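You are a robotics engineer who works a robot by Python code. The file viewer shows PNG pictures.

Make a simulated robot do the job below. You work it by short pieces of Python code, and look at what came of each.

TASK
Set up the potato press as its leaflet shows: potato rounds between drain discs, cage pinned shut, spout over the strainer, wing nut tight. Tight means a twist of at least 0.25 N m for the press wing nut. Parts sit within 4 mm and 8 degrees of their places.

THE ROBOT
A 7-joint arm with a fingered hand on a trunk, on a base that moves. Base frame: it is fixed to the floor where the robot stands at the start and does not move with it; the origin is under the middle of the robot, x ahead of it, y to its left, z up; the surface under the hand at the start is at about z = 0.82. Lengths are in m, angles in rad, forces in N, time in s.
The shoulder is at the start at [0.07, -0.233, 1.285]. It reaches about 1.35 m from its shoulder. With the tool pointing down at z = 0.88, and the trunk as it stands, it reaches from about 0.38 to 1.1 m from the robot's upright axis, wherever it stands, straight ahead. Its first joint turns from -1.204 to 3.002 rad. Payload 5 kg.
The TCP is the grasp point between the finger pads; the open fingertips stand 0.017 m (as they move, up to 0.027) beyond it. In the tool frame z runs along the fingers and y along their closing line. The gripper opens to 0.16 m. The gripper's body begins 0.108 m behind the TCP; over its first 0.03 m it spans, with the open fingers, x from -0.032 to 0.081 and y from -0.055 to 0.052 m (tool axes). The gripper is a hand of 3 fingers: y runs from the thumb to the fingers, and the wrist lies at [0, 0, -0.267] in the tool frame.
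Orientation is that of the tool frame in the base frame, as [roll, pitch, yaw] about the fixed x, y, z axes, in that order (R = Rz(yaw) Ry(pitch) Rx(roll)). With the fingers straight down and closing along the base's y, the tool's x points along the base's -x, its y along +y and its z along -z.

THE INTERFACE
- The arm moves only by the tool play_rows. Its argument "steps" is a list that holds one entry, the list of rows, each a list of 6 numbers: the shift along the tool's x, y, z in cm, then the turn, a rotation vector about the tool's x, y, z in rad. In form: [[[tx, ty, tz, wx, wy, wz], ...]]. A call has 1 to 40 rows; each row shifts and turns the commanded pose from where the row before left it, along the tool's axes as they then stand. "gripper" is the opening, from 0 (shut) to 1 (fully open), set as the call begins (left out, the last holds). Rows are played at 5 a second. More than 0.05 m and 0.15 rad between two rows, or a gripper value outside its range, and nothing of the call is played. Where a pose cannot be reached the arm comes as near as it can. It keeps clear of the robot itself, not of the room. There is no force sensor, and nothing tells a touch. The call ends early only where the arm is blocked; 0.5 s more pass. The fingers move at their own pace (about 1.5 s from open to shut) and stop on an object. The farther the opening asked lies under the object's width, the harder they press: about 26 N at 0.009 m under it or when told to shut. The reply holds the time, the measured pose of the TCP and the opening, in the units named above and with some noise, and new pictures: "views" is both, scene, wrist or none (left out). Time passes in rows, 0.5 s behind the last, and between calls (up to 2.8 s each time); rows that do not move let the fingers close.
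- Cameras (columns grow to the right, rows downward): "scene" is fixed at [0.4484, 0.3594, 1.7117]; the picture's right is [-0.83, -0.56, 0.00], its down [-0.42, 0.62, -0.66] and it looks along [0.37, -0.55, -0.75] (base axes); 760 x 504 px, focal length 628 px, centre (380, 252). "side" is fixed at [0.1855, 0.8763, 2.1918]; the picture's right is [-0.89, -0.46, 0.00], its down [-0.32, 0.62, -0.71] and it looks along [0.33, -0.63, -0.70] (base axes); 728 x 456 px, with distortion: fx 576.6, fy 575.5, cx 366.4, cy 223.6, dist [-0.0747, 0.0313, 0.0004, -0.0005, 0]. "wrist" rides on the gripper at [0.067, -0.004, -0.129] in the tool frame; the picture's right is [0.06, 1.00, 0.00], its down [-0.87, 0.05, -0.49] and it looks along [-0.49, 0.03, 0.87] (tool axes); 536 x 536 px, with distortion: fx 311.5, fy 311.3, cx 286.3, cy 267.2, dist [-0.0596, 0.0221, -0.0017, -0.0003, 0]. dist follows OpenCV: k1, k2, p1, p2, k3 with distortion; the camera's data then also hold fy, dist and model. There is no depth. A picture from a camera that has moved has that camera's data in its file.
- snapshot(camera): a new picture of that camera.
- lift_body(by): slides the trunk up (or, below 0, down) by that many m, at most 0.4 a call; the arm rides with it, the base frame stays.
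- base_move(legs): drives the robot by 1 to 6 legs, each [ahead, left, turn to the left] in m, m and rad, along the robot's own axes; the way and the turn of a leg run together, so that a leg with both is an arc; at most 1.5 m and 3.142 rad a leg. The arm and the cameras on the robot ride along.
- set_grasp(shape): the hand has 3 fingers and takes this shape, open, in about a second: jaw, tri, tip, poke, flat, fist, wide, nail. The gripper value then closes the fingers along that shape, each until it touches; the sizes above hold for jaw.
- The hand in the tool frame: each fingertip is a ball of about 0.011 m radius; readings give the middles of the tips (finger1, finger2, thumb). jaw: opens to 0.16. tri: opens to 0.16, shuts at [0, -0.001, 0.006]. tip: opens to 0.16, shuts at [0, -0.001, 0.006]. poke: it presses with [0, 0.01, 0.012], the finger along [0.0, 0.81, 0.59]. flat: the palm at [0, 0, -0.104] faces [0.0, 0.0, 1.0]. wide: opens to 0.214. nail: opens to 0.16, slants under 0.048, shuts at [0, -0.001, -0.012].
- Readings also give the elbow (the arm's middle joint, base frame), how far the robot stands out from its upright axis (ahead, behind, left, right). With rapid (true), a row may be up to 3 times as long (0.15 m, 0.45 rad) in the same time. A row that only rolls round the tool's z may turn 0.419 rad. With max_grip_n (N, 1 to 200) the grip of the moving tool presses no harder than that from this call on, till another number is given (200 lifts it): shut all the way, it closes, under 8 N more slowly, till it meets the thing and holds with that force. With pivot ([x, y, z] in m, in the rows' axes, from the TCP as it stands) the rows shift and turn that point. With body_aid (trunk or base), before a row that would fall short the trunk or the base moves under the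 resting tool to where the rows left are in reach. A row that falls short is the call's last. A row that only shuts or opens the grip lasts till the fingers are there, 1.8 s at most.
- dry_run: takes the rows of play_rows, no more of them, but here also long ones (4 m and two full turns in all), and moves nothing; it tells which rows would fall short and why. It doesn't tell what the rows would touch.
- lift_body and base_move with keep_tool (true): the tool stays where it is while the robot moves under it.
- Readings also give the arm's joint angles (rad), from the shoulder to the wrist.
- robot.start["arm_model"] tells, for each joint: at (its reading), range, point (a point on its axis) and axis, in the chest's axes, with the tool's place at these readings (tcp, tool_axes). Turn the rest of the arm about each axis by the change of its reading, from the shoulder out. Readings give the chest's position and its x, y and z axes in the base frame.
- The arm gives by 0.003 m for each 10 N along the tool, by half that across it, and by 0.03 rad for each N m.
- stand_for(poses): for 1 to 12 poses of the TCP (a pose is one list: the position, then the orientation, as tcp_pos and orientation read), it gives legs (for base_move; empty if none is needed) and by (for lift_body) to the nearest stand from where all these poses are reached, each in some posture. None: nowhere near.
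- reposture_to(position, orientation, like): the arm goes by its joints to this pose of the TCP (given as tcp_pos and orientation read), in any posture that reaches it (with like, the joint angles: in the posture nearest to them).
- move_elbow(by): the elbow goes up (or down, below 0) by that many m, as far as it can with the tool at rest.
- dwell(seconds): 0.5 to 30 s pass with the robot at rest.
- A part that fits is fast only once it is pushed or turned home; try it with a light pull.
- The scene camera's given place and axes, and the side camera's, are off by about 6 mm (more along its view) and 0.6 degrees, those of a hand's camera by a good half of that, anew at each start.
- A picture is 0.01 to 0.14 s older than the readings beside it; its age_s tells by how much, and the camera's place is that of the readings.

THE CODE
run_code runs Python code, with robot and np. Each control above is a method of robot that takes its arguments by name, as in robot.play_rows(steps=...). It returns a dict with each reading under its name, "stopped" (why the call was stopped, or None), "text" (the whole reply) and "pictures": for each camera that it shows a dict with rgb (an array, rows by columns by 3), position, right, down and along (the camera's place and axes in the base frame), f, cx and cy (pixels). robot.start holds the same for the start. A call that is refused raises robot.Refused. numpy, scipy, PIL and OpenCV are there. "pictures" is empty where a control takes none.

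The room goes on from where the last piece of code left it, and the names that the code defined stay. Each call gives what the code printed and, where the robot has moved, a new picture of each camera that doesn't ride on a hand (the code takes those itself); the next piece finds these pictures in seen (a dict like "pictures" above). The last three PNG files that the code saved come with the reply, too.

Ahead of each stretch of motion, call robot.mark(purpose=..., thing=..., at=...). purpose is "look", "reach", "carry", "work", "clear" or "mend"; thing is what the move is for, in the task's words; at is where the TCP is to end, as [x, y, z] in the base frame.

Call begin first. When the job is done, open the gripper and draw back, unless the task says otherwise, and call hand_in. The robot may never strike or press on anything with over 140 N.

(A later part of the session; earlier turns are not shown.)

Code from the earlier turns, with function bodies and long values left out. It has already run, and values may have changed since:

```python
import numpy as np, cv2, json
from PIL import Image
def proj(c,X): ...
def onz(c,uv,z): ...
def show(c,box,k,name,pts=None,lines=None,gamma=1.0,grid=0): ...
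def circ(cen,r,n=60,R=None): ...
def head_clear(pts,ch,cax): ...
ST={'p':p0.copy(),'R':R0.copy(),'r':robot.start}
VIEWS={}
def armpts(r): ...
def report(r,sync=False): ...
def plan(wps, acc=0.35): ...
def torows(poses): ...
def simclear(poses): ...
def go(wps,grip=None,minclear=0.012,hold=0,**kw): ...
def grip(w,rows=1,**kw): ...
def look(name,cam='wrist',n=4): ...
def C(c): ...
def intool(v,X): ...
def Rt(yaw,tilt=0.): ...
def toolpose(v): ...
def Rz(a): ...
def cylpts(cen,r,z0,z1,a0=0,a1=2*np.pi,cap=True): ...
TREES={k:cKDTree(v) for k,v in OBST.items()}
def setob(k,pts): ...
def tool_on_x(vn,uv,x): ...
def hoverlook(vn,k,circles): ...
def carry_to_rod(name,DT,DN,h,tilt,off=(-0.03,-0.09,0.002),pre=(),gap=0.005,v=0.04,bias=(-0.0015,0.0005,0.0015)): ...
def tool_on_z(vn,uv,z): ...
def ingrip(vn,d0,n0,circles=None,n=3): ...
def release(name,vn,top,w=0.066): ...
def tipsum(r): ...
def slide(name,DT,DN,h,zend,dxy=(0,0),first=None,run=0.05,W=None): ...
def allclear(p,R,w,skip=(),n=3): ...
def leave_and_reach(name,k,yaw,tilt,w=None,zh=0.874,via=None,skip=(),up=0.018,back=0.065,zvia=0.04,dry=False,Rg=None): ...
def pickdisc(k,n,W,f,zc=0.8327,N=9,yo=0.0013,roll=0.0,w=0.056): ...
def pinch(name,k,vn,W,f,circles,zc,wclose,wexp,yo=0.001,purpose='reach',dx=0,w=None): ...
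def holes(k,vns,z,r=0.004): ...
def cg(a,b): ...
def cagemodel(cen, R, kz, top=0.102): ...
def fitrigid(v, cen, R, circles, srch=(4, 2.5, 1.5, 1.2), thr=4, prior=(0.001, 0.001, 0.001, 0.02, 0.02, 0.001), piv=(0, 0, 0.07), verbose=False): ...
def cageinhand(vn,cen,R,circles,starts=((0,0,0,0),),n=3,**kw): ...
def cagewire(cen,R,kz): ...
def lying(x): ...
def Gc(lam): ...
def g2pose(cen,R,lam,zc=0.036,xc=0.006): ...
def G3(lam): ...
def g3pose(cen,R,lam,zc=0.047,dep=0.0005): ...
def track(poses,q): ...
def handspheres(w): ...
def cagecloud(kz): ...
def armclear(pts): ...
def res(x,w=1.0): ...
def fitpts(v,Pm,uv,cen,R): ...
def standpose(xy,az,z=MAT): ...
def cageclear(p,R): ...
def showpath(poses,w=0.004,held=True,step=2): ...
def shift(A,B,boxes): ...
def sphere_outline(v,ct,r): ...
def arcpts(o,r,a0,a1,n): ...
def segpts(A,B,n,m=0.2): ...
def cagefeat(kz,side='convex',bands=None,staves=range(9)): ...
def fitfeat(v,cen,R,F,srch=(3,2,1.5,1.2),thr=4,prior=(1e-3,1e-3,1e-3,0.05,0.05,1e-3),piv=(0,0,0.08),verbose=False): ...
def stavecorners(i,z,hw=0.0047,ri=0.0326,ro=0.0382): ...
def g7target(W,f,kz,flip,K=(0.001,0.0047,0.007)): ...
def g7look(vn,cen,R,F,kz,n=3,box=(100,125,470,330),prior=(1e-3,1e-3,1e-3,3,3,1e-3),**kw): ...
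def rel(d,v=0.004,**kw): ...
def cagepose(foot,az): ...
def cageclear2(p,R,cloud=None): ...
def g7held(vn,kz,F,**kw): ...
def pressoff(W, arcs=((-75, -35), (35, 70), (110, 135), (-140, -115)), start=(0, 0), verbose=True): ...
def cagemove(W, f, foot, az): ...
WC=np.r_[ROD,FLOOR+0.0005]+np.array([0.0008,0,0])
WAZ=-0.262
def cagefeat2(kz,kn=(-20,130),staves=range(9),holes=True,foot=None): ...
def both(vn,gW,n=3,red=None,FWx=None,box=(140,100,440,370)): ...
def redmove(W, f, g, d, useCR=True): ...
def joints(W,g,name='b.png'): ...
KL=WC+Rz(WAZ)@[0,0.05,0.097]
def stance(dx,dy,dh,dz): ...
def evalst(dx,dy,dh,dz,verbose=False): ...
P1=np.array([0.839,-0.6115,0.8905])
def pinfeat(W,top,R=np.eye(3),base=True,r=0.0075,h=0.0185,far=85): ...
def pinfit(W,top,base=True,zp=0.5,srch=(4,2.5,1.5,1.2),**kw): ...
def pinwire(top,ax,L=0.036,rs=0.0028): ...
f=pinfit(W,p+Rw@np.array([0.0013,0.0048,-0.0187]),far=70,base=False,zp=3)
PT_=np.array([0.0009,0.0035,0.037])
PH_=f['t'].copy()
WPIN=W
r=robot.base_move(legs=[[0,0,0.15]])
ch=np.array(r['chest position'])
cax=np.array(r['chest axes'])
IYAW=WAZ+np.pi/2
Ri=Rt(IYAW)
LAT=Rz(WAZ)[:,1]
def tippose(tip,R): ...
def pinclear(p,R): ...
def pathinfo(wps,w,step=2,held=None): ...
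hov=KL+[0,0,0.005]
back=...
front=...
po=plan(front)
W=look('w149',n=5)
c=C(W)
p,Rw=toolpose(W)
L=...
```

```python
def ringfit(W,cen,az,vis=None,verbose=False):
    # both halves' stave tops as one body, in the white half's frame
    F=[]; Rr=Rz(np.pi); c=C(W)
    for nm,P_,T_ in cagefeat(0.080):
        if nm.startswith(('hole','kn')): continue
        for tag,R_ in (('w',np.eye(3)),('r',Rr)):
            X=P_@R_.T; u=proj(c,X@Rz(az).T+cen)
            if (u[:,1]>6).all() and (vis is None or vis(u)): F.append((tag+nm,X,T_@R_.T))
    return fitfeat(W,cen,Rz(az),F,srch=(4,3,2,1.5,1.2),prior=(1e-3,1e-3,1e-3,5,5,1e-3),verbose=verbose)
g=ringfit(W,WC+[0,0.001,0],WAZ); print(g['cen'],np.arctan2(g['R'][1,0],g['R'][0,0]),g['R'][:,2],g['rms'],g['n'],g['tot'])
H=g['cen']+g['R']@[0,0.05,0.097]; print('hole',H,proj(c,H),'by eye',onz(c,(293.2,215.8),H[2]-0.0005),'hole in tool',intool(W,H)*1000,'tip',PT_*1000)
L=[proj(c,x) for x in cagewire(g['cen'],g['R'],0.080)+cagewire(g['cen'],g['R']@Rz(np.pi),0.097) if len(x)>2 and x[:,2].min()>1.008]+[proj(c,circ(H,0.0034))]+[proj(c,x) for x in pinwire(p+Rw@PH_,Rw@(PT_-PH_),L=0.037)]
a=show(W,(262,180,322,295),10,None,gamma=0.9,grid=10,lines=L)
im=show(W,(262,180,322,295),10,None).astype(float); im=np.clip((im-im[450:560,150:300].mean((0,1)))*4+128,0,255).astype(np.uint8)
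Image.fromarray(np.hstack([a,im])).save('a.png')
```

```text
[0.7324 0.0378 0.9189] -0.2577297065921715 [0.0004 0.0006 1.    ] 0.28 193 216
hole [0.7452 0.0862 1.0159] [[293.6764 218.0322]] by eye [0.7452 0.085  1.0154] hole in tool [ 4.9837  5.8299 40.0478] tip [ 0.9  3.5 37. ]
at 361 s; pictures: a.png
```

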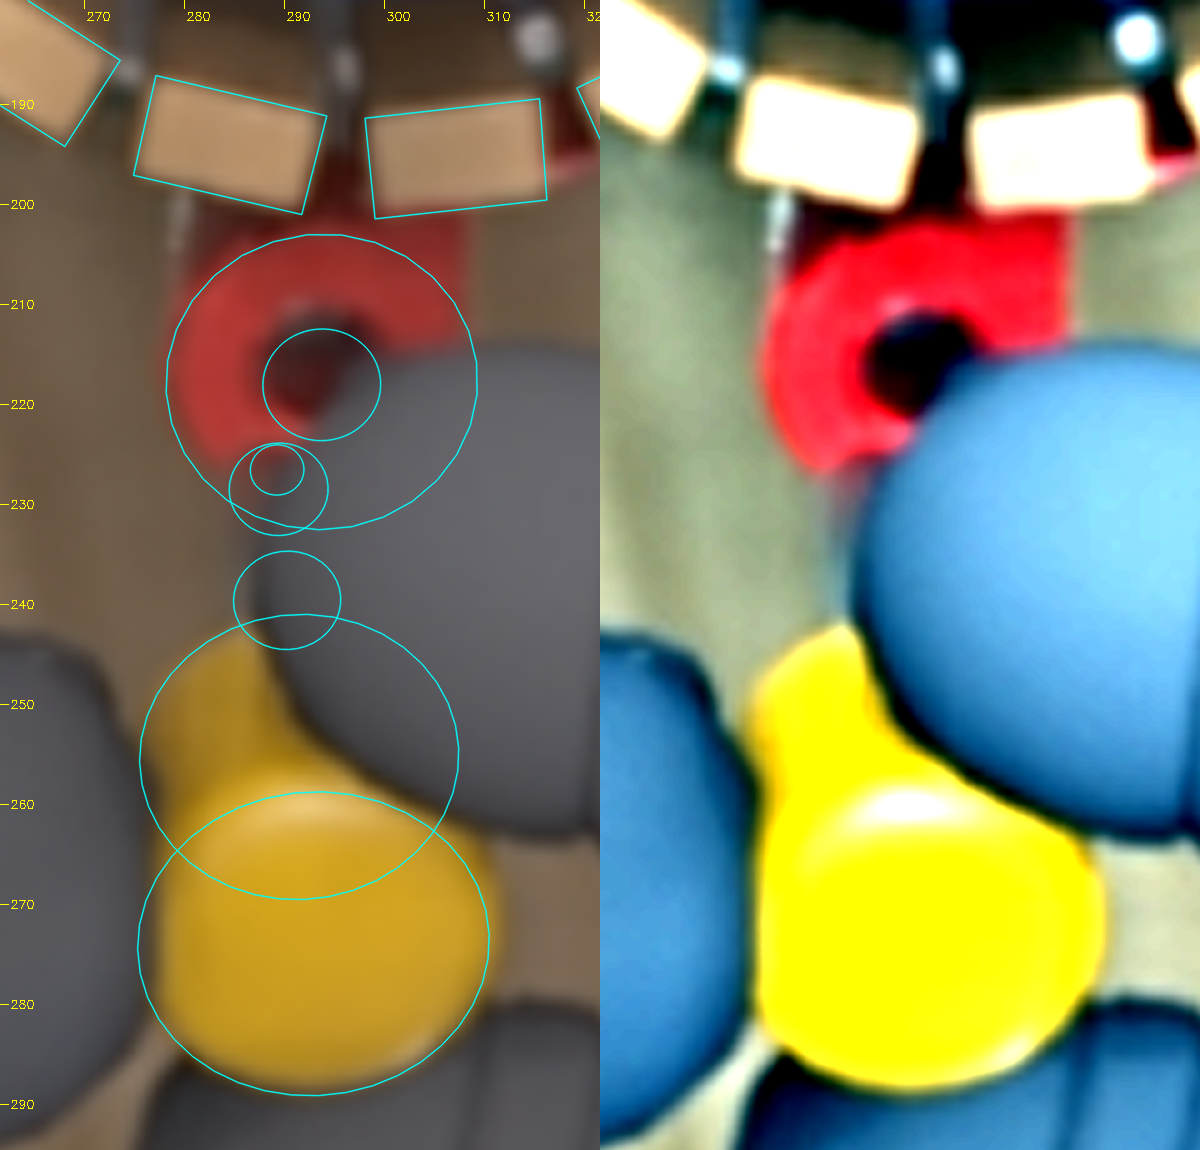

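```python
go([(ST['p']+ST['R']@[0.0042,0.002,0.0],ST['R'],0.004,0.001),(ST['p']+ST['R']@[0.0047,0.0022,0.002],ST['R'],0.003,0)],hold=1)
def pinview(vn,g,s,n=5):
    W=look(vn,n=n); c=C(W); p,Rw=toolpose(W)
    g=ringfit(W,g['cen'],np.arctan2(g['R'][1,0],g['R'][0,0])) if s>0 else g
    H=g['cen']+g['R']@[0,s*0.05,0.097]; print('ring',g['cen'],g['rms'],g['n'],g['tot'],'hole in tool',(intool(W,H)*1000).round(1),'px',proj(c,H).round(1),'head shift',shift(WPIN,W,[(278,262,308,290)]))
    L=[proj(c,x) for x in cagewire(g['cen'],g['R'],0.080)+cagewire(g['cen'],g['R']@Rz(np.pi),0.097) if len(x)>2 and x[:,2].min()>1.008]+[proj(c,circ(H,0.0034))]+[proj(c,x) for x in pinwire(p+Rw@PH_,Rw@(PT_-PH_),L=0.037)]
    a=show(W,(262,190,322,295),10,None,gamma=0.9,grid=10,lines=L); b=show(W,(262,190,322,295),10,None,gamma=0.7,grid=10)
    Image.fromarray(np.hstack([a,b])).save('a.png'); return W,g
W,g=pinview('w150',g,1)
```

```text
2 rows; clear (np.float64(0.027), np.float64(0.019), array([ 2.75, -0.18, -2.  ,  1.34, -1.24,  1.27, -0.02]), np.float64(0.0))
t 362.2 tcp [0.7484 0.0842 1.0529] err mm [ 1.   0.8 -1.6] rot [-1.  1. -1.] w 0.0008 stop None
   q [2.754, -0.187, -2.004, 1.339, -1.237, 1.276, -0.023] elb [0.4072, -0.232, 1.3549] chest z 0.8534 shelf 0.03 tips [[0.0157, 0.0109, -0.0116], [-0.0152, 0.0067, -0.0129], [0.0003, -0.0129, -0.0134]]
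ring [0.7317 0.0356 0.9195] 0.28 183 216 hole in tool [ 1.6  2.8 37.5] px [[288.1 224.8]] head shift [(-0.13, -0.86, 0.87)]
at 362 s; pictures: scene, side, a.png
```

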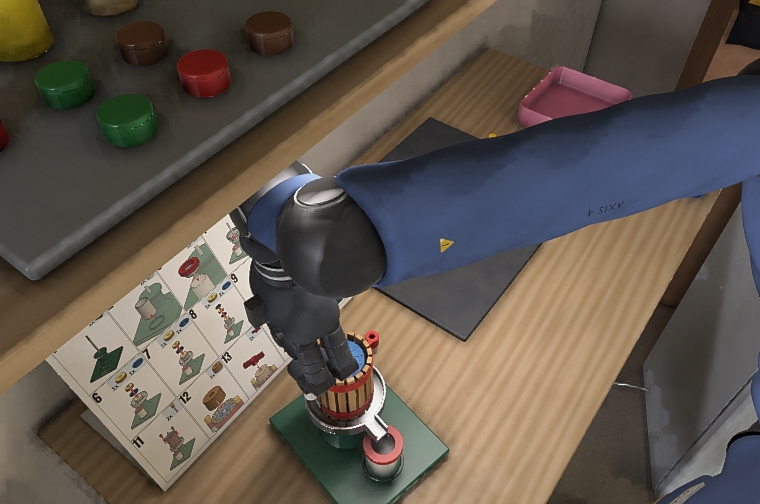

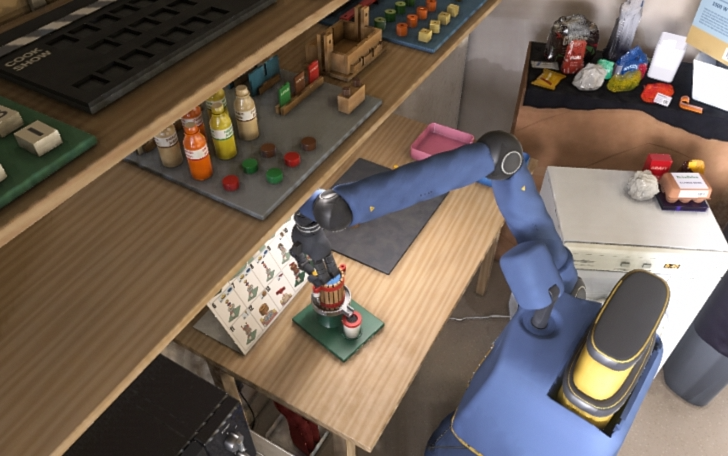

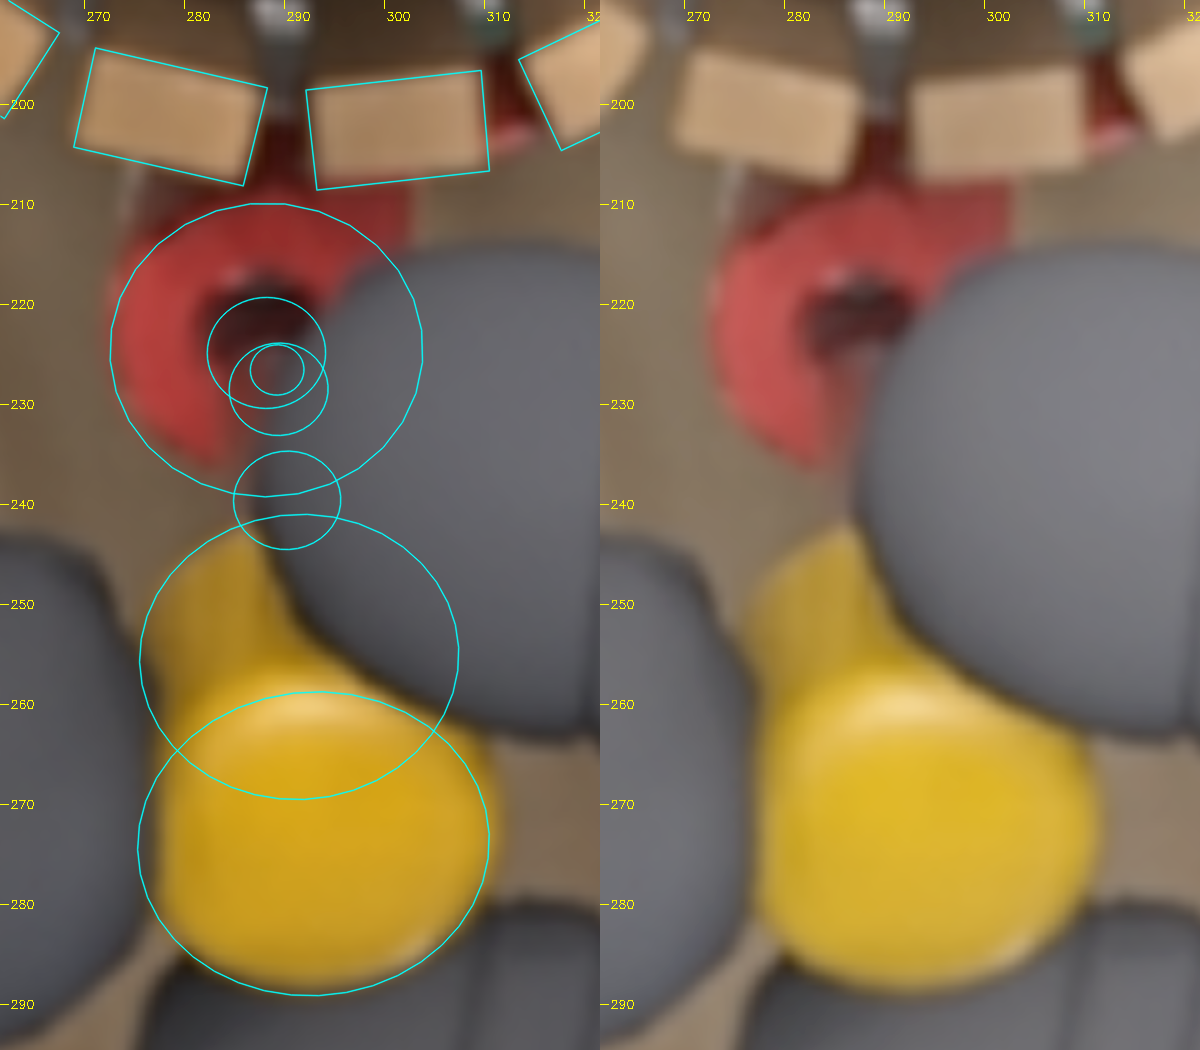

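```python
W0=W
robot.mark(purpose='work',thing='first yellow pin',at=[float(v) for v in ST['p']-[0,0,0.036]])
go([(ST['p']+ST['R']@[0.0013,-0.0007,0.0003],ST['R'],0.002,0),(ST['p']+ST['R']@[0.0013,-0.0007,0.009],ST['R'],0.003,0)])
W,g=pinview('w151',g,1); print(shift(W0,W,[(278,262,308,290),(272,240,288,258)]))
```

```text
4 rows; clear (np.float64(0.029), np.float64(0.02), array([ 2.73, -0.17, -1.98,  1.36, -1.23,  1.24,  0.  ]), np.float64(0.0))
t 363.3 tcp [0.7477 0.0822 1.0438] err mm [-0.   0.3 -1.7] rot [-3. -1. -1.] w 0.0008 stop None
   q [2.738, -0.173, -1.981, 1.36, -1.237, 1.246, -0.002] elb [0.4138, -0.2423, 1.3503] chest z 0.8534 shelf 0.037 tips [[0.0157, 0.0109, -0.0116], [-0.0152, 0.0067, -0.0129], [0.0003, -0.0129, -0.0134]]
ring [0.7308 0.0362 0.92  ] 0.37 163 216 hole in tool [ 0.   2.7 28. ] px [[287.9 233.9]] head shift [(-0.08, -0.87, 0.87)]
[(0.1, 0.14, 1.0), (-0.28, 0.06, 0.98)]
at 363 s; pictures: scene, side, a.png
```

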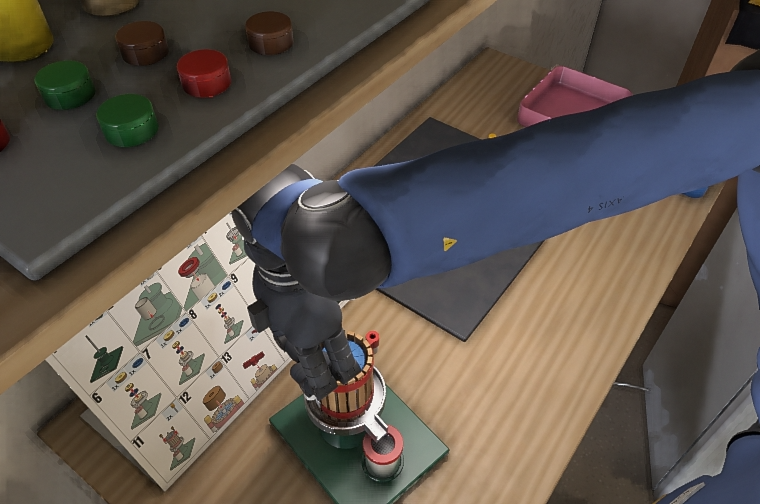

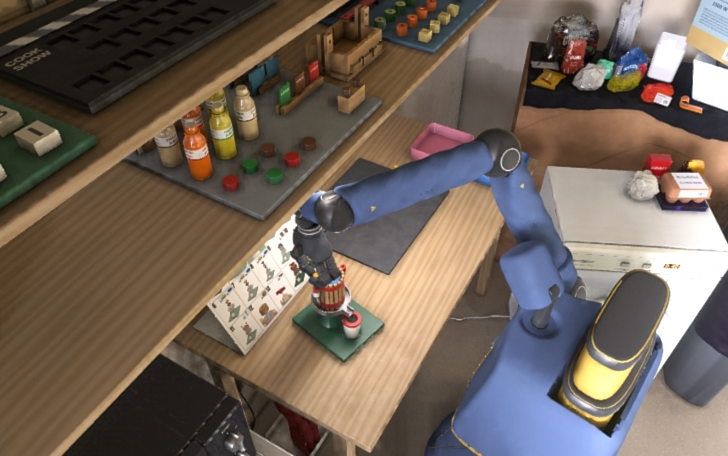

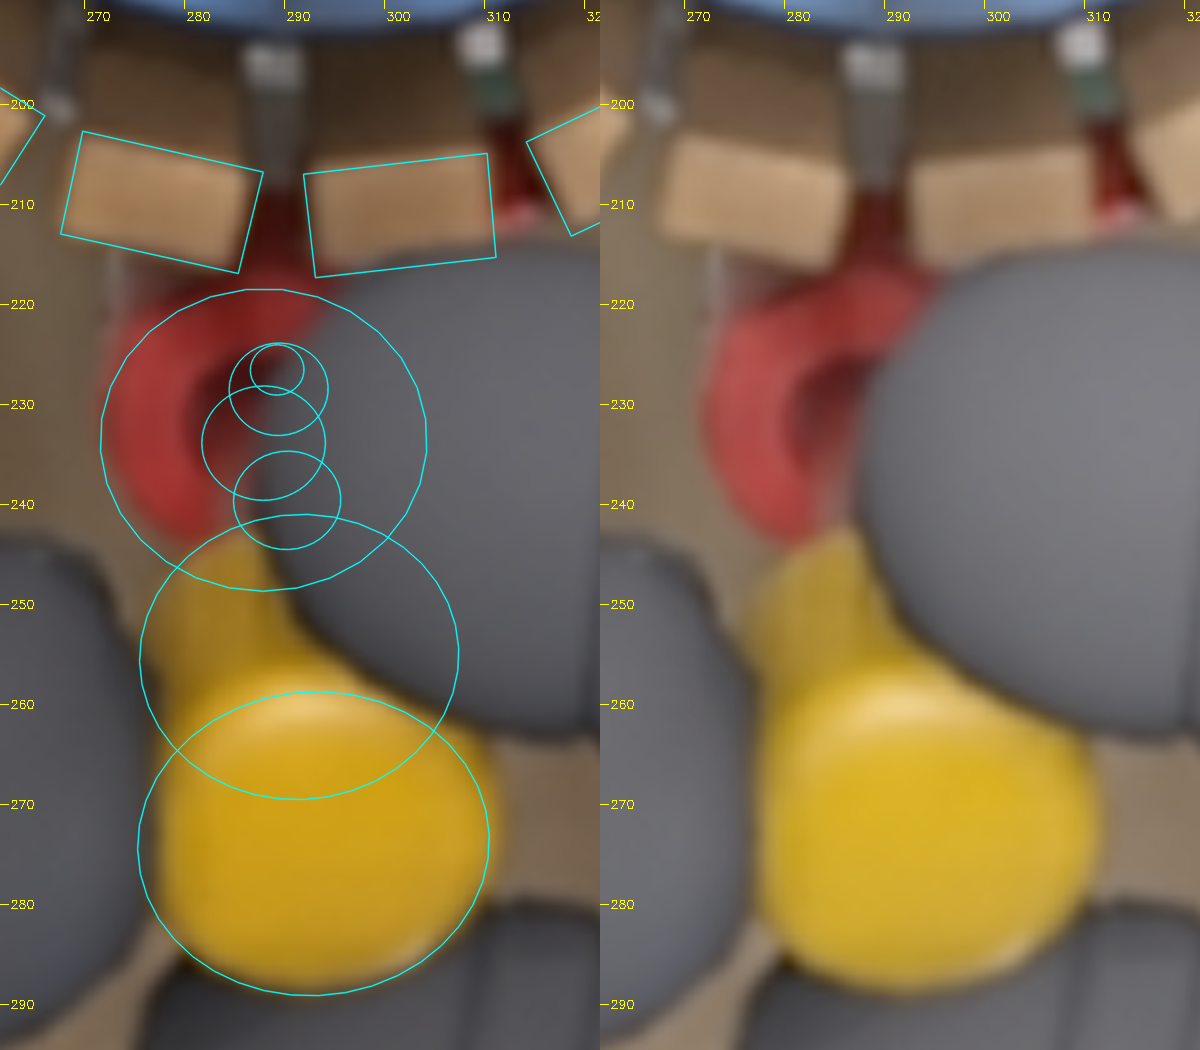

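```python
W0=W
go([(ST['p']+ST['R']@[-0.0002,-0.0014,0.002],ST['R'],0.002,0.001),(ST['p']+ST['R']@[-0.0002,-0.0015,0.015],ST['R'],0.003,0)])
W,g=pinview('w152',g,1); print(shift(W0,W,[(278,262,308,290),(272,240,288,258)]))
show(W,(200,60,400,300),4.5,'b.png',gamma=0.7,grid=20)
```

```text
6 rows; clear (np.float64(0.036), np.float64(0.027), array([ 2.71, -0.15, -1.95,  1.39, -1.23,  1.2 ,  0.03]), np.float64(0.0))
t 364.8 tcp [0.7491 0.081  1.03  ] err mm [-0.1 -0.8 -0.5] rot [-1.  1. -1.] w 0.0008 stop None
   q [2.71, -0.161, -1.955, 1.386, -1.232, 1.204, 0.03] elb [0.4263, -0.2503, 1.3462] chest z 0.8534 shelf 0.046 tips [[0.0157, 0.0109, -0.0116], [-0.0152, 0.0067, -0.0129], [0.0003, -0.0129, -0.0134]]
ring [0.7327 0.0366 0.9189] 0.42 134 216 hole in tool [-0.1  3.7 14.3] px [[289.8 244.8]] head shift [(-0.01, -0.86, 0.87)]
[(0.18, 0.15, 1.0), (-0.57, 1.0, 0.9)]
at 365 s; pictures: scene, side, a.png, b.png
```

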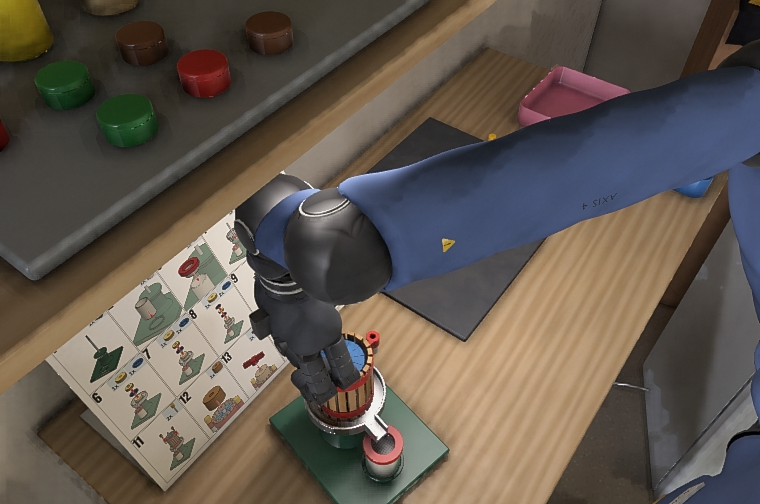

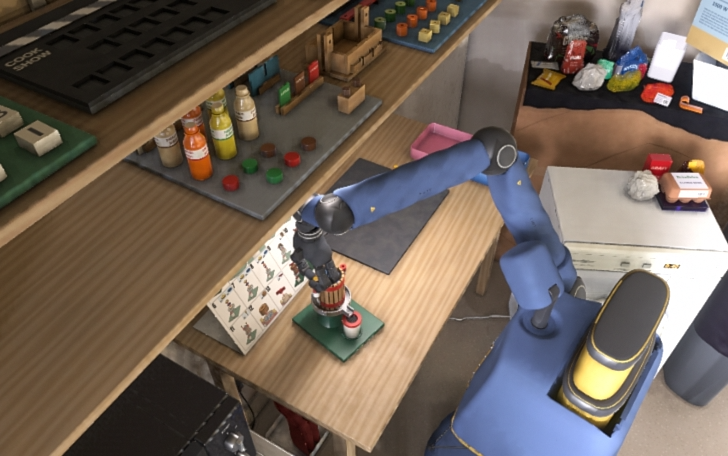

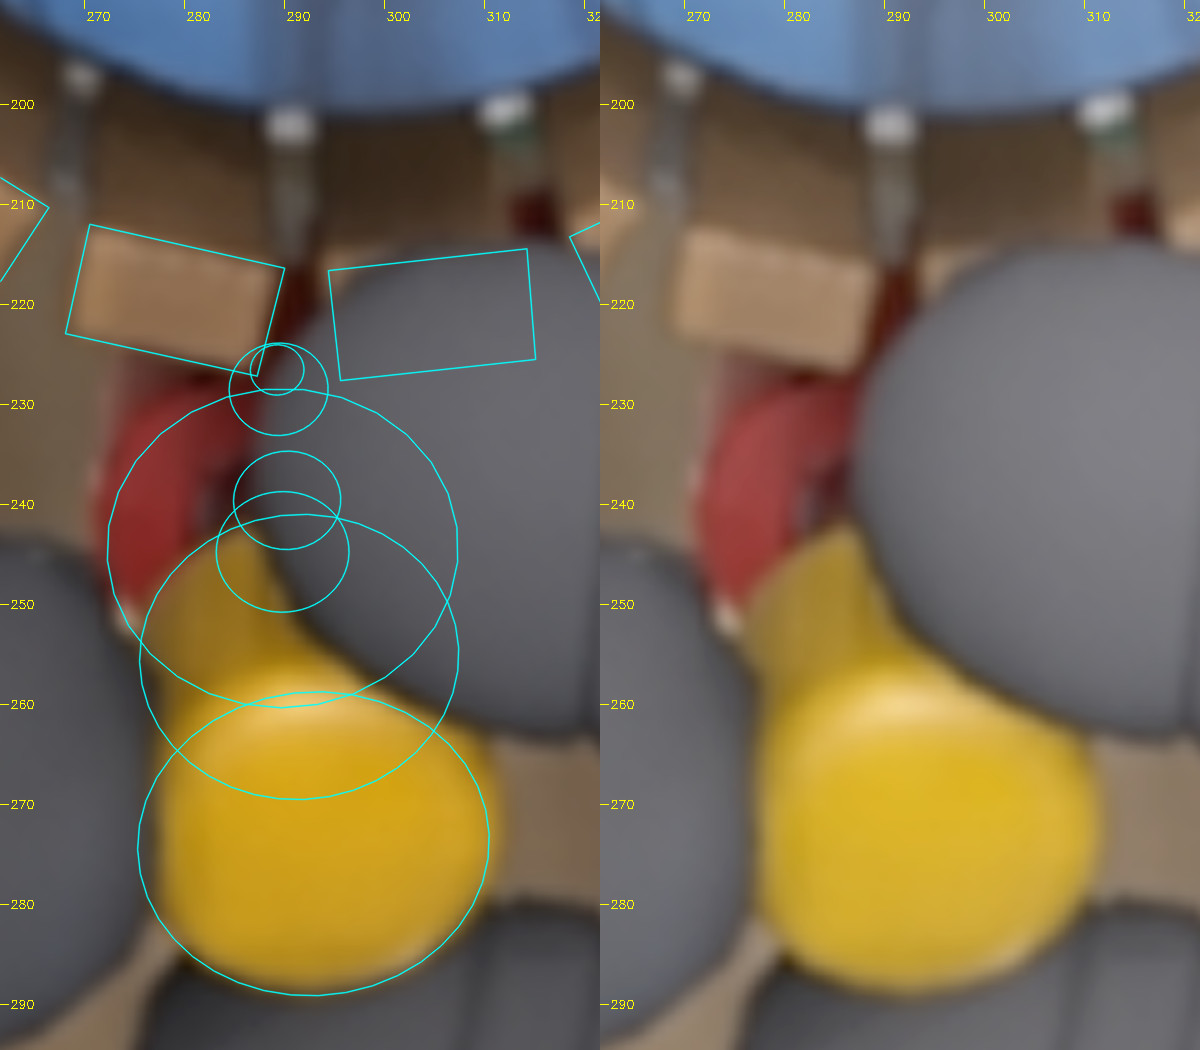

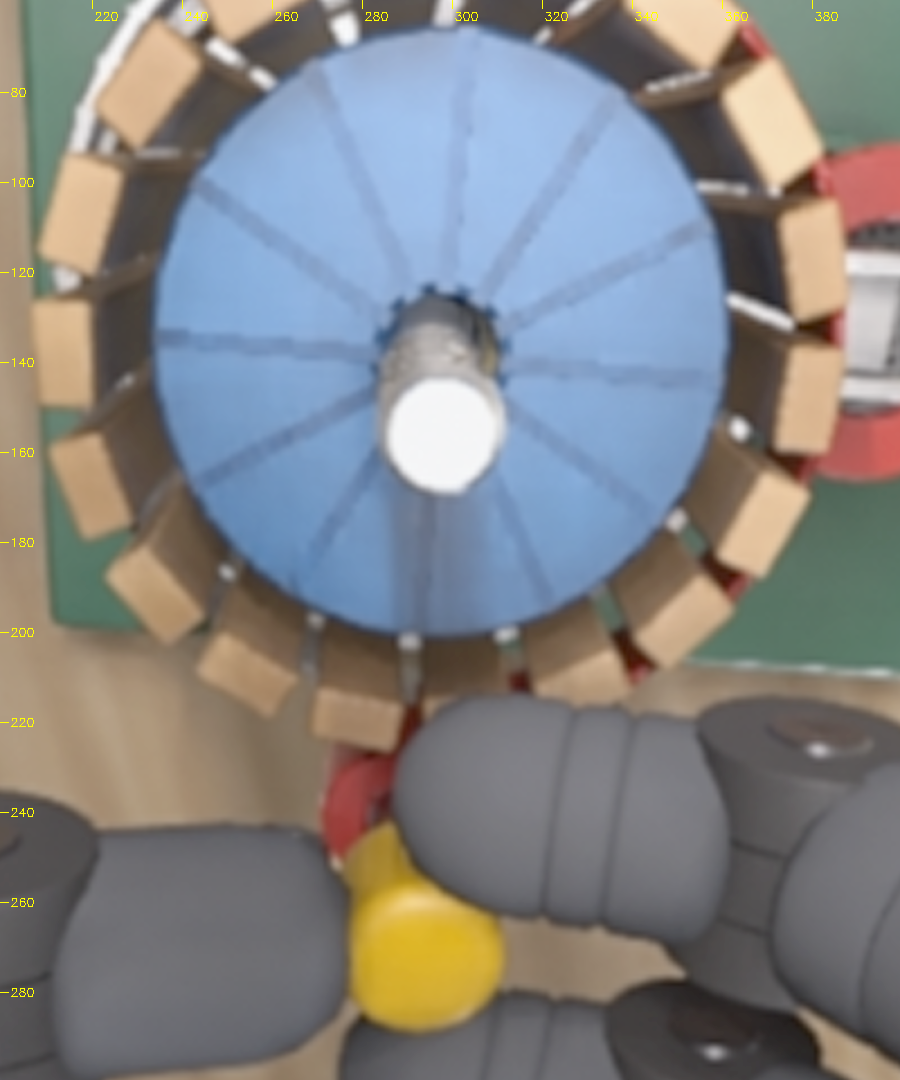

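```python
W0=W
go([(ST['p']+ST['R']@[0,0,0.0092],ST['R'],0.003,0)])
W=look('w153',n=3); print(shift(W0,W,[(278,262,308,290)]))
a=show(W,(240,190,350,310),6,None,gamma=0.7,grid=10)
r=grip(0.02,rows=1,max_grip_n=20)
W=look('w154',n=5); c=C(W); p,Rw=toolpose(W)
g=ringfit(W,g['cen'],np.arctan2(g['R'][1,0],g['R'][0,0]),vis=lambda u:(u[:,1]<205).all()); H=g['cen']+g['R']@[0,0.05,0.097]
print('ring',g['cen'],g['rms'],g['n'],g['tot'],'knuckle top in tool',(intool(W,H)*1000).round(1))
L=[proj(c,x) for x in pinwire(H+[0,0,0.0185],[0,0,-1.])[:2]]+[proj(c,circ(H,0.0085))]
Image.fromarray(np.hstack([a,show(W,(240,190,350,310),6,None,gamma=0.7,grid=10,lines=L)])).save('a.png')
```

```text
3 rows; clear (np.float64(0.047), np.float64(0.039), array([ 2.69, -0.15, -1.93,  1.4 , -1.23,  1.17,  0.06]), np.float64(0.0))
t 365.7 tcp [0.7495 0.0819 1.0205] err mm [ 0.3  0.1 -0.8] rot [-3.  1. -1.] w 0.0008 stop None
   q [2.695, -0.152, -1.941, 1.401, -1.229, 1.182, 0.047] elb [0.4286, -0.2561, 1.3444] chest z 0.8534 shelf 0.053 tips [[0.0157, 0.0109, -0.0116], [-0.0152, 0.0067, -0.0129], [0.0003, -0.0129, -0.0134]]
[(0.1, 0.16, 1.0)]
t 366.8 tcp [0.7491 0.0826 1.0208] err mm [-0.1  0.8 -0.5] rot [-3.  1. -1.] w 0.0206 stop None
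   q [2.695, -0.152, -1.941, 1.401, -1.229, 1.182, 0.047] elb [0.4286, -0.2561, 1.3444] chest z 0.8534 shelf 0.053 tips [[0.0145, 0.02, -0.0121], [-0.0147, 0.0211, -0.0119], [0.0004, -0.0227, -0.0128]]
ring [0.7324 0.0367 0.9202] 0.38 124 156 knuckle top in tool [0.2 3.6 4.6]
at 367 s; pictures: scene, side, a.png
```

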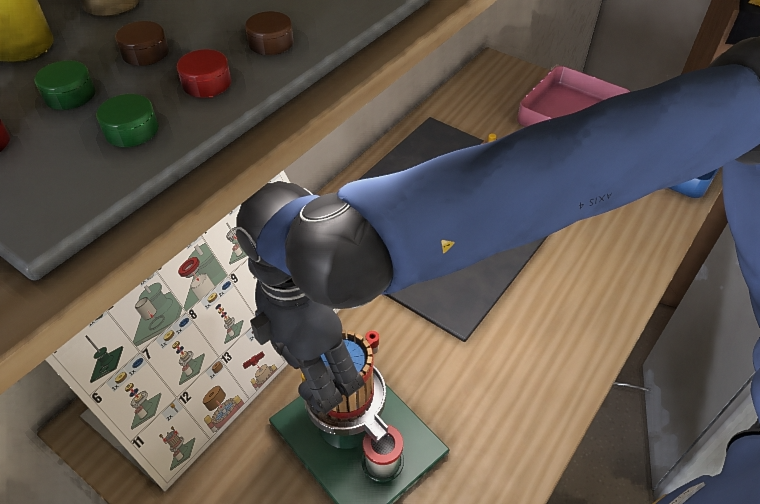

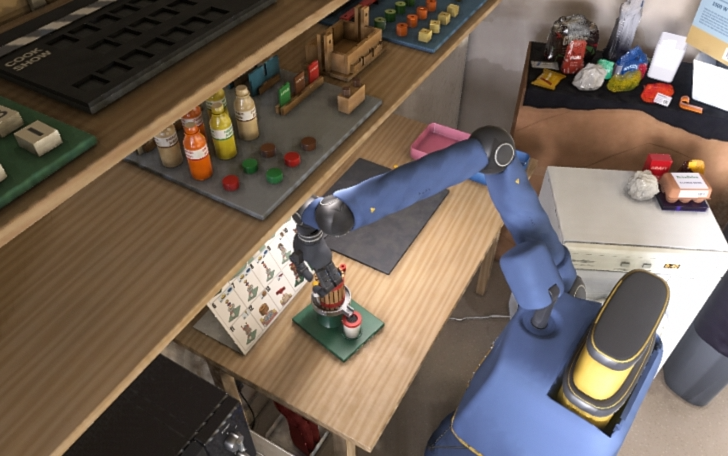

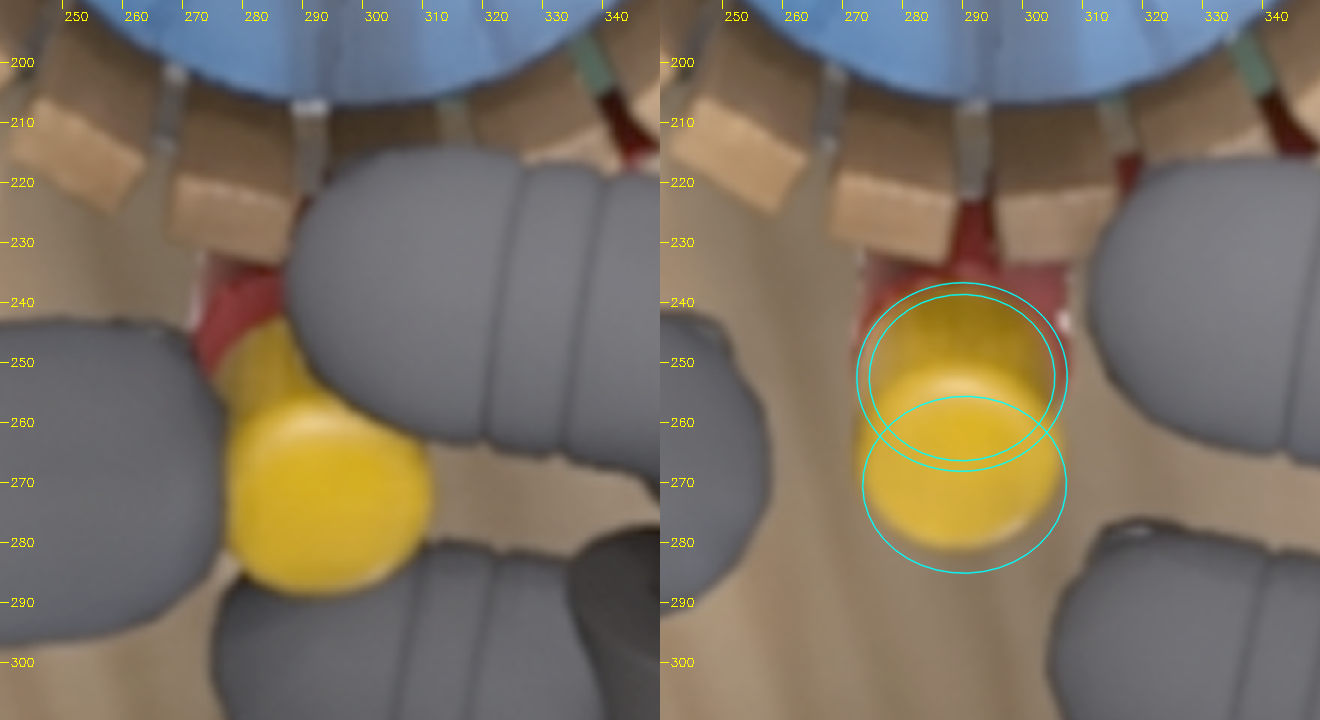

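```python
W=look('w155',n=10); c=C(W)
f=pinfit(W,H+[0,0,0.0155],far=80,base=True,zp=1e-3)
L=f['L']+[proj(c,circ(f['cen']-[0,0,0.0185],0.0085))]
a=show(W,(262,222,318,290),14,None,gamma=0.6,grid=10); b=show(W,(262,222,318,290),14,None,gamma=0.6,grid=10,lines=L)
Image.fromarray(np.hstack([a,b])).save('a.png'); print(f['cen']-H)
```

```text
pin top [0.746  0.0864 1.0298] in tool [-1.4  3.3 -8. ] 0.15 38 42
[0.0007 0.0014 0.0126]
at 367 s; pictures: a.png
```

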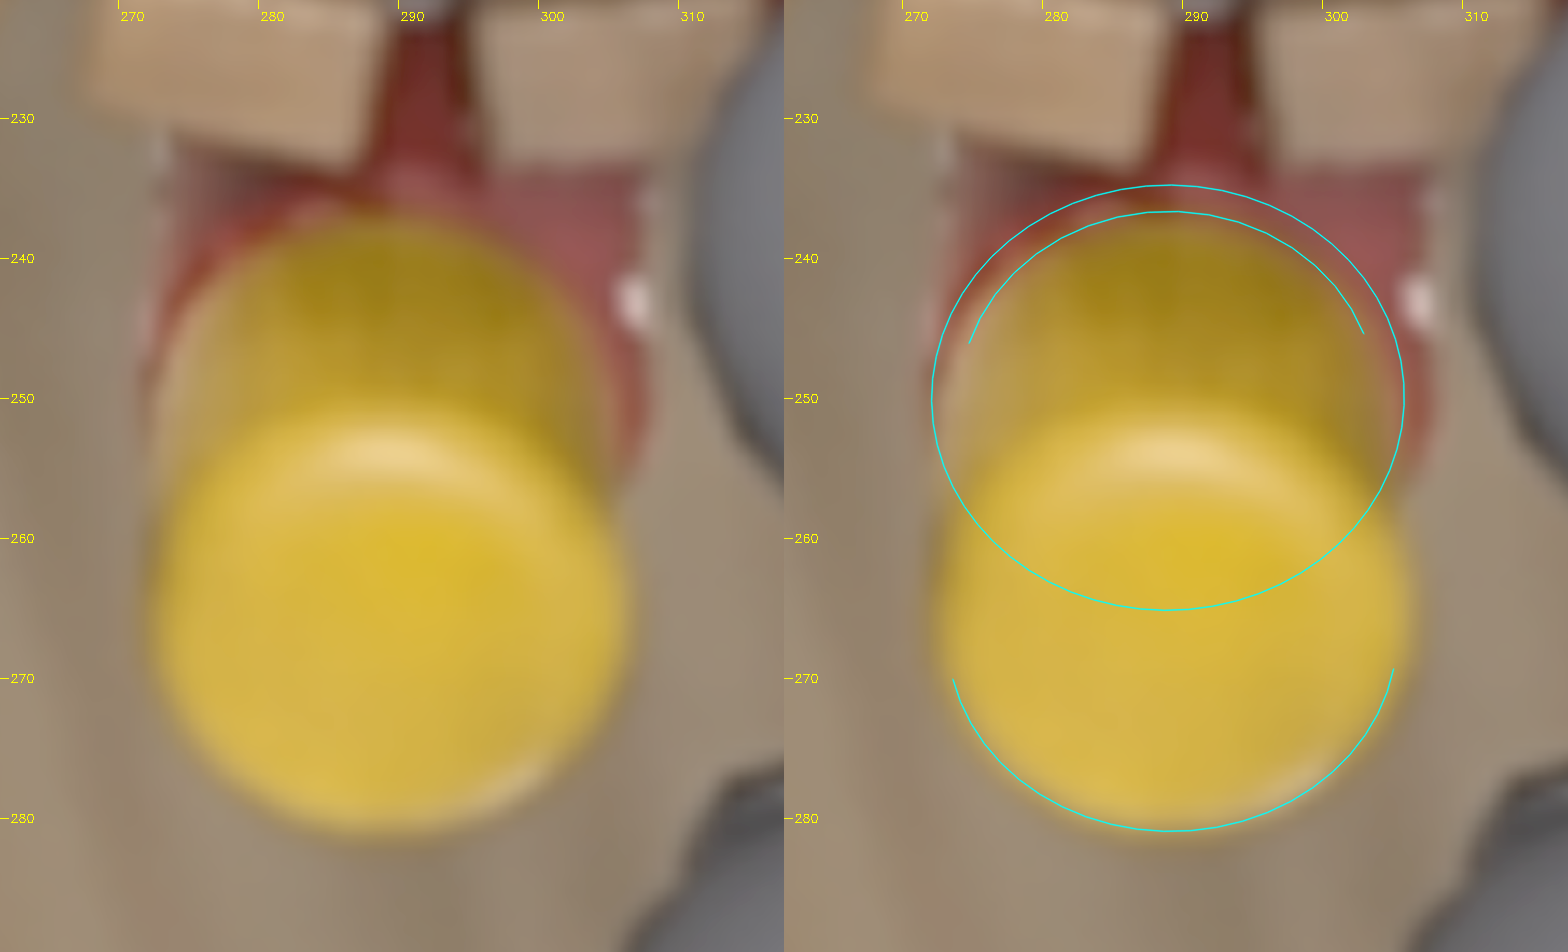

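```python
setob('pin2',cylpts(H[:2],0.0075,1.0145,1.033))
pa,Ra=ST['p'].copy(),ST['R'].copy(); Y=Ra[:,1]
pp_=pa+Y*0.0245+[0,0,0.008]
robot.mark(purpose='work',thing='first yellow pin',at=[float(v) for v in pp_])
go([(pa+[0,0,0.018]+Y*0.003,Ra,0.008,0.004),(pa+Y*0.0245+[0,0,0.018],Ra,0.01,0.004),(pp_,Ra,0.003,0)],hold=1)
W=look('w156',n=4); c=C(W); p,Rw=toolpose(W)
g2=ringfit(W,g['cen'],np.arctan2(g['R'][1,0],g['R'][0,0]),vis=lambda u:(u[:,1]<205).all()); print(g2['cen'],g2['R'][:,2],g2['rms'],g2['n'],g2['tot'],intool(W,g2['cen']+g2['R']@[0,0.05,0.097])*1000)
show(W,(140,40,380,320),4,'a.png',gamma=0.7,grid=20)
```

```text
8 rows; clear (np.float64(0.04), np.float64(0.031), array([ 2.71, -0.13, -1.89,  1.43, -1.24,  1.18,  0.08]), np.float64(0.0))
t 369.0 tcp [0.7257 0.0874 1.0273] err mm [ 0.1 -0.7 -2. ] rot [-3.  1. -1.] w 0.0211 stop None
   q [2.709, -0.138, -1.899, 1.429, -1.243, 1.18, 0.075] elb [0.4204, -0.2599, 1.3503] chest z 0.8534 shelf 0.054 tips [[0.015, 0.0209, -0.012], [-0.0147, 0.0211, -0.0119], [0.0004, -0.0227, -0.0128]]
[0.7317 0.0357 0.9195] [-0.0003  0.0002  1.    ] 0.37 109 162 [ -0.0354 -19.8742  12.1552]
at 369 s; pictures: scene, side, a.png
```

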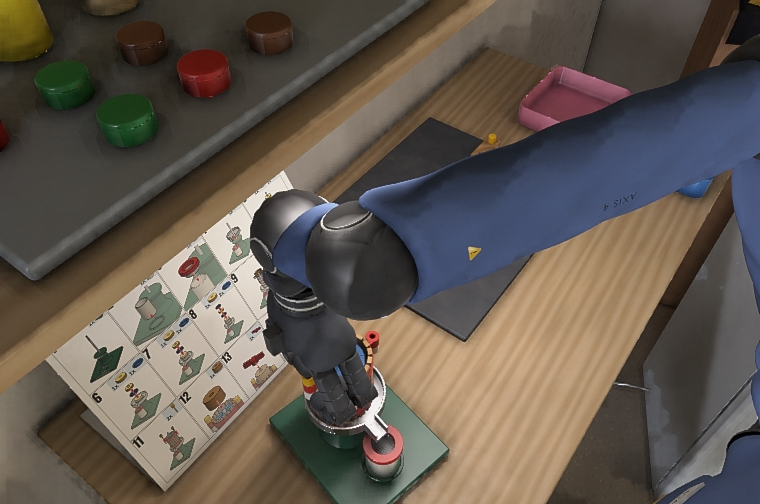

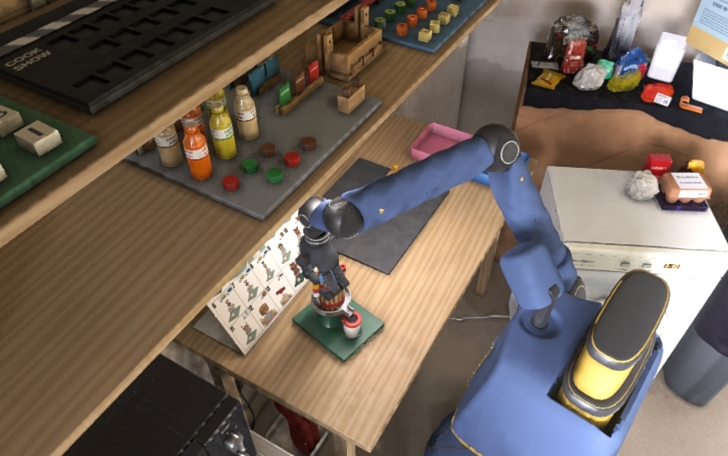

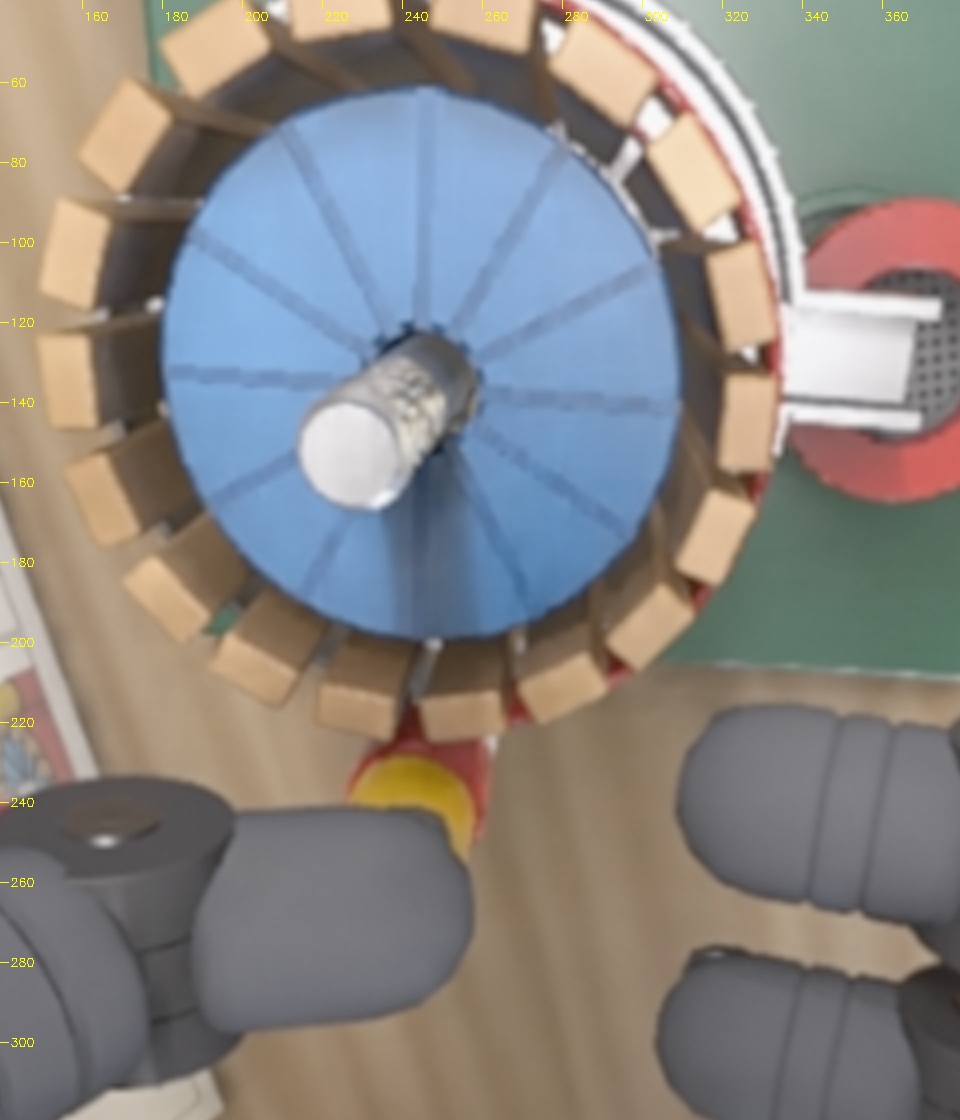

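```python
def discfit(W,start,vis=lambda u:(u[:,1]>6)&(u[:,1]<210)):
    P_,T_=arcpts((0,0,0),0.0288,0,355,72); ok=vis(proj(C(W),P_+start))
    return fitfeat(W,start,np.eye(3),[('d',P_[ok],T_[ok])],srch=(5,3,2,1.5),prior=(1e-3,1e-3,1e-3,50,50,50),piv=(0,0,0))
for k,gg in (('w149',None),('w154',g),('w156',g2)):
    V=VIEWS[k]; gg=gg or ringfit(V,WC+[0,0.001,0],WAZ); d=discfit(V,gg['cen']+[0,0,0.091]); print(k,'disc - ring top',((d['cen']-gg['cen']-gg['R'][:,2]*0.102)*1000).round(1),d['rms'],d['n'],d['tot'])
S=look('s156','scene',8); D=look('d156','side',8)
Image.fromarray(np.hstack([show(S,(280,350,345,420),11,None,gamma=0.6,grid=10),show(D,(295,265,340,313.5),15.88,None,gamma=0.6,grid=10)[:770]])).save('a.png')
```

```text
w149 disc - ring top [ -0.5  -0.3 -11.7] 0.19 70 72
w154 disc - ring top [ -0.5   0.3 -11.8] 0.22 65 72
w156 disc - ring top [  0.3   0.2 -11.7] 0.25 62 72
at 369 s; pictures: a.png
```

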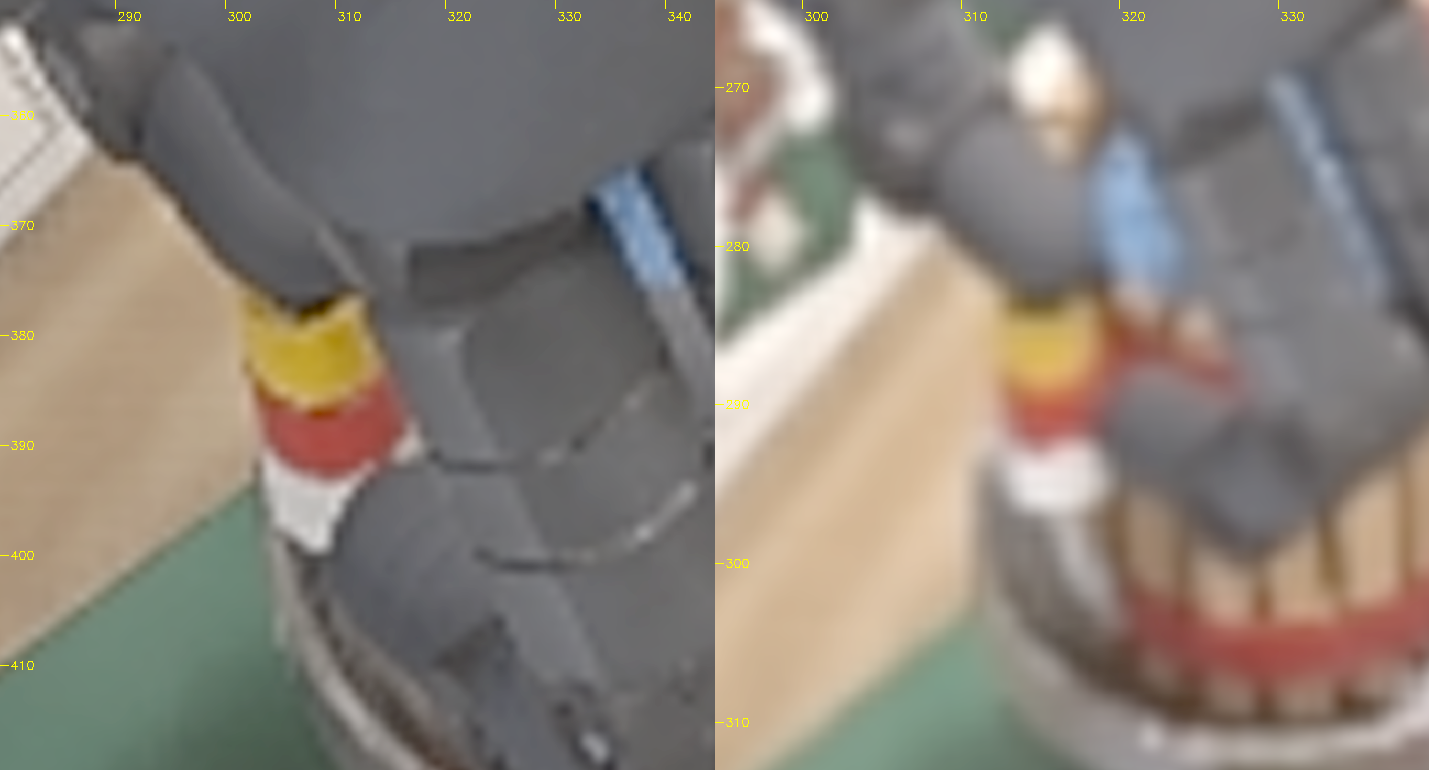

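```python
go([(ST['p']-[0,0,0.002],Ra,0.002,0)])
W=look('w157',n=4); c=C(W)
g3=ringfit(W,g2['cen'],np.arctan2(g['R'][1,0],g['R'][0,0]),vis=lambda u:(u[:,1]<205).all()); d=discfit(W,g3['cen']+[0,0,0.091])
print(g3['cen'],intool(W,g3['cen']+g3['R']@[0,0.05,0.097])*1000,'disc - ring top',((d['cen']-g3['cen']-g3['R'][:,2]*0.102)*1000).round(1),d['rms'],d['n'],d['tot'])
show(W,(140,40,380,320),4,'a.png',gamma=0.7,grid=20)
```

```text
1 rows; clear (np.float64(0.053), np.float64(0.043), array([ 2.7 , -0.13, -1.89,  1.43, -1.24,  1.18,  0.08]), np.float64(0.0))
t 369.4 tcp [0.7253 0.0868 1.0277] err mm [-0.3 -1.3  0.4] rot [-1. -1. -1.] w 0.0214 stop None
   q [2.707, -0.138, -1.897, 1.431, -1.243, 1.176, 0.077] elb [0.4237, -0.2605, 1.3471] chest z 0.8535 shelf 0.053 tips [[0.015, 0.0209, -0.012], [-0.0147, 0.0211, -0.0119], [0.0006, -0.0222, -0.0132]]
[0.7321 0.0363 0.9194] [ -0.3194 -20.0233  11.3651] disc - ring top [  0.4   0.1 -11.9] 0.21 63 72
at 369 s; pictures: scene, side, a.png
```

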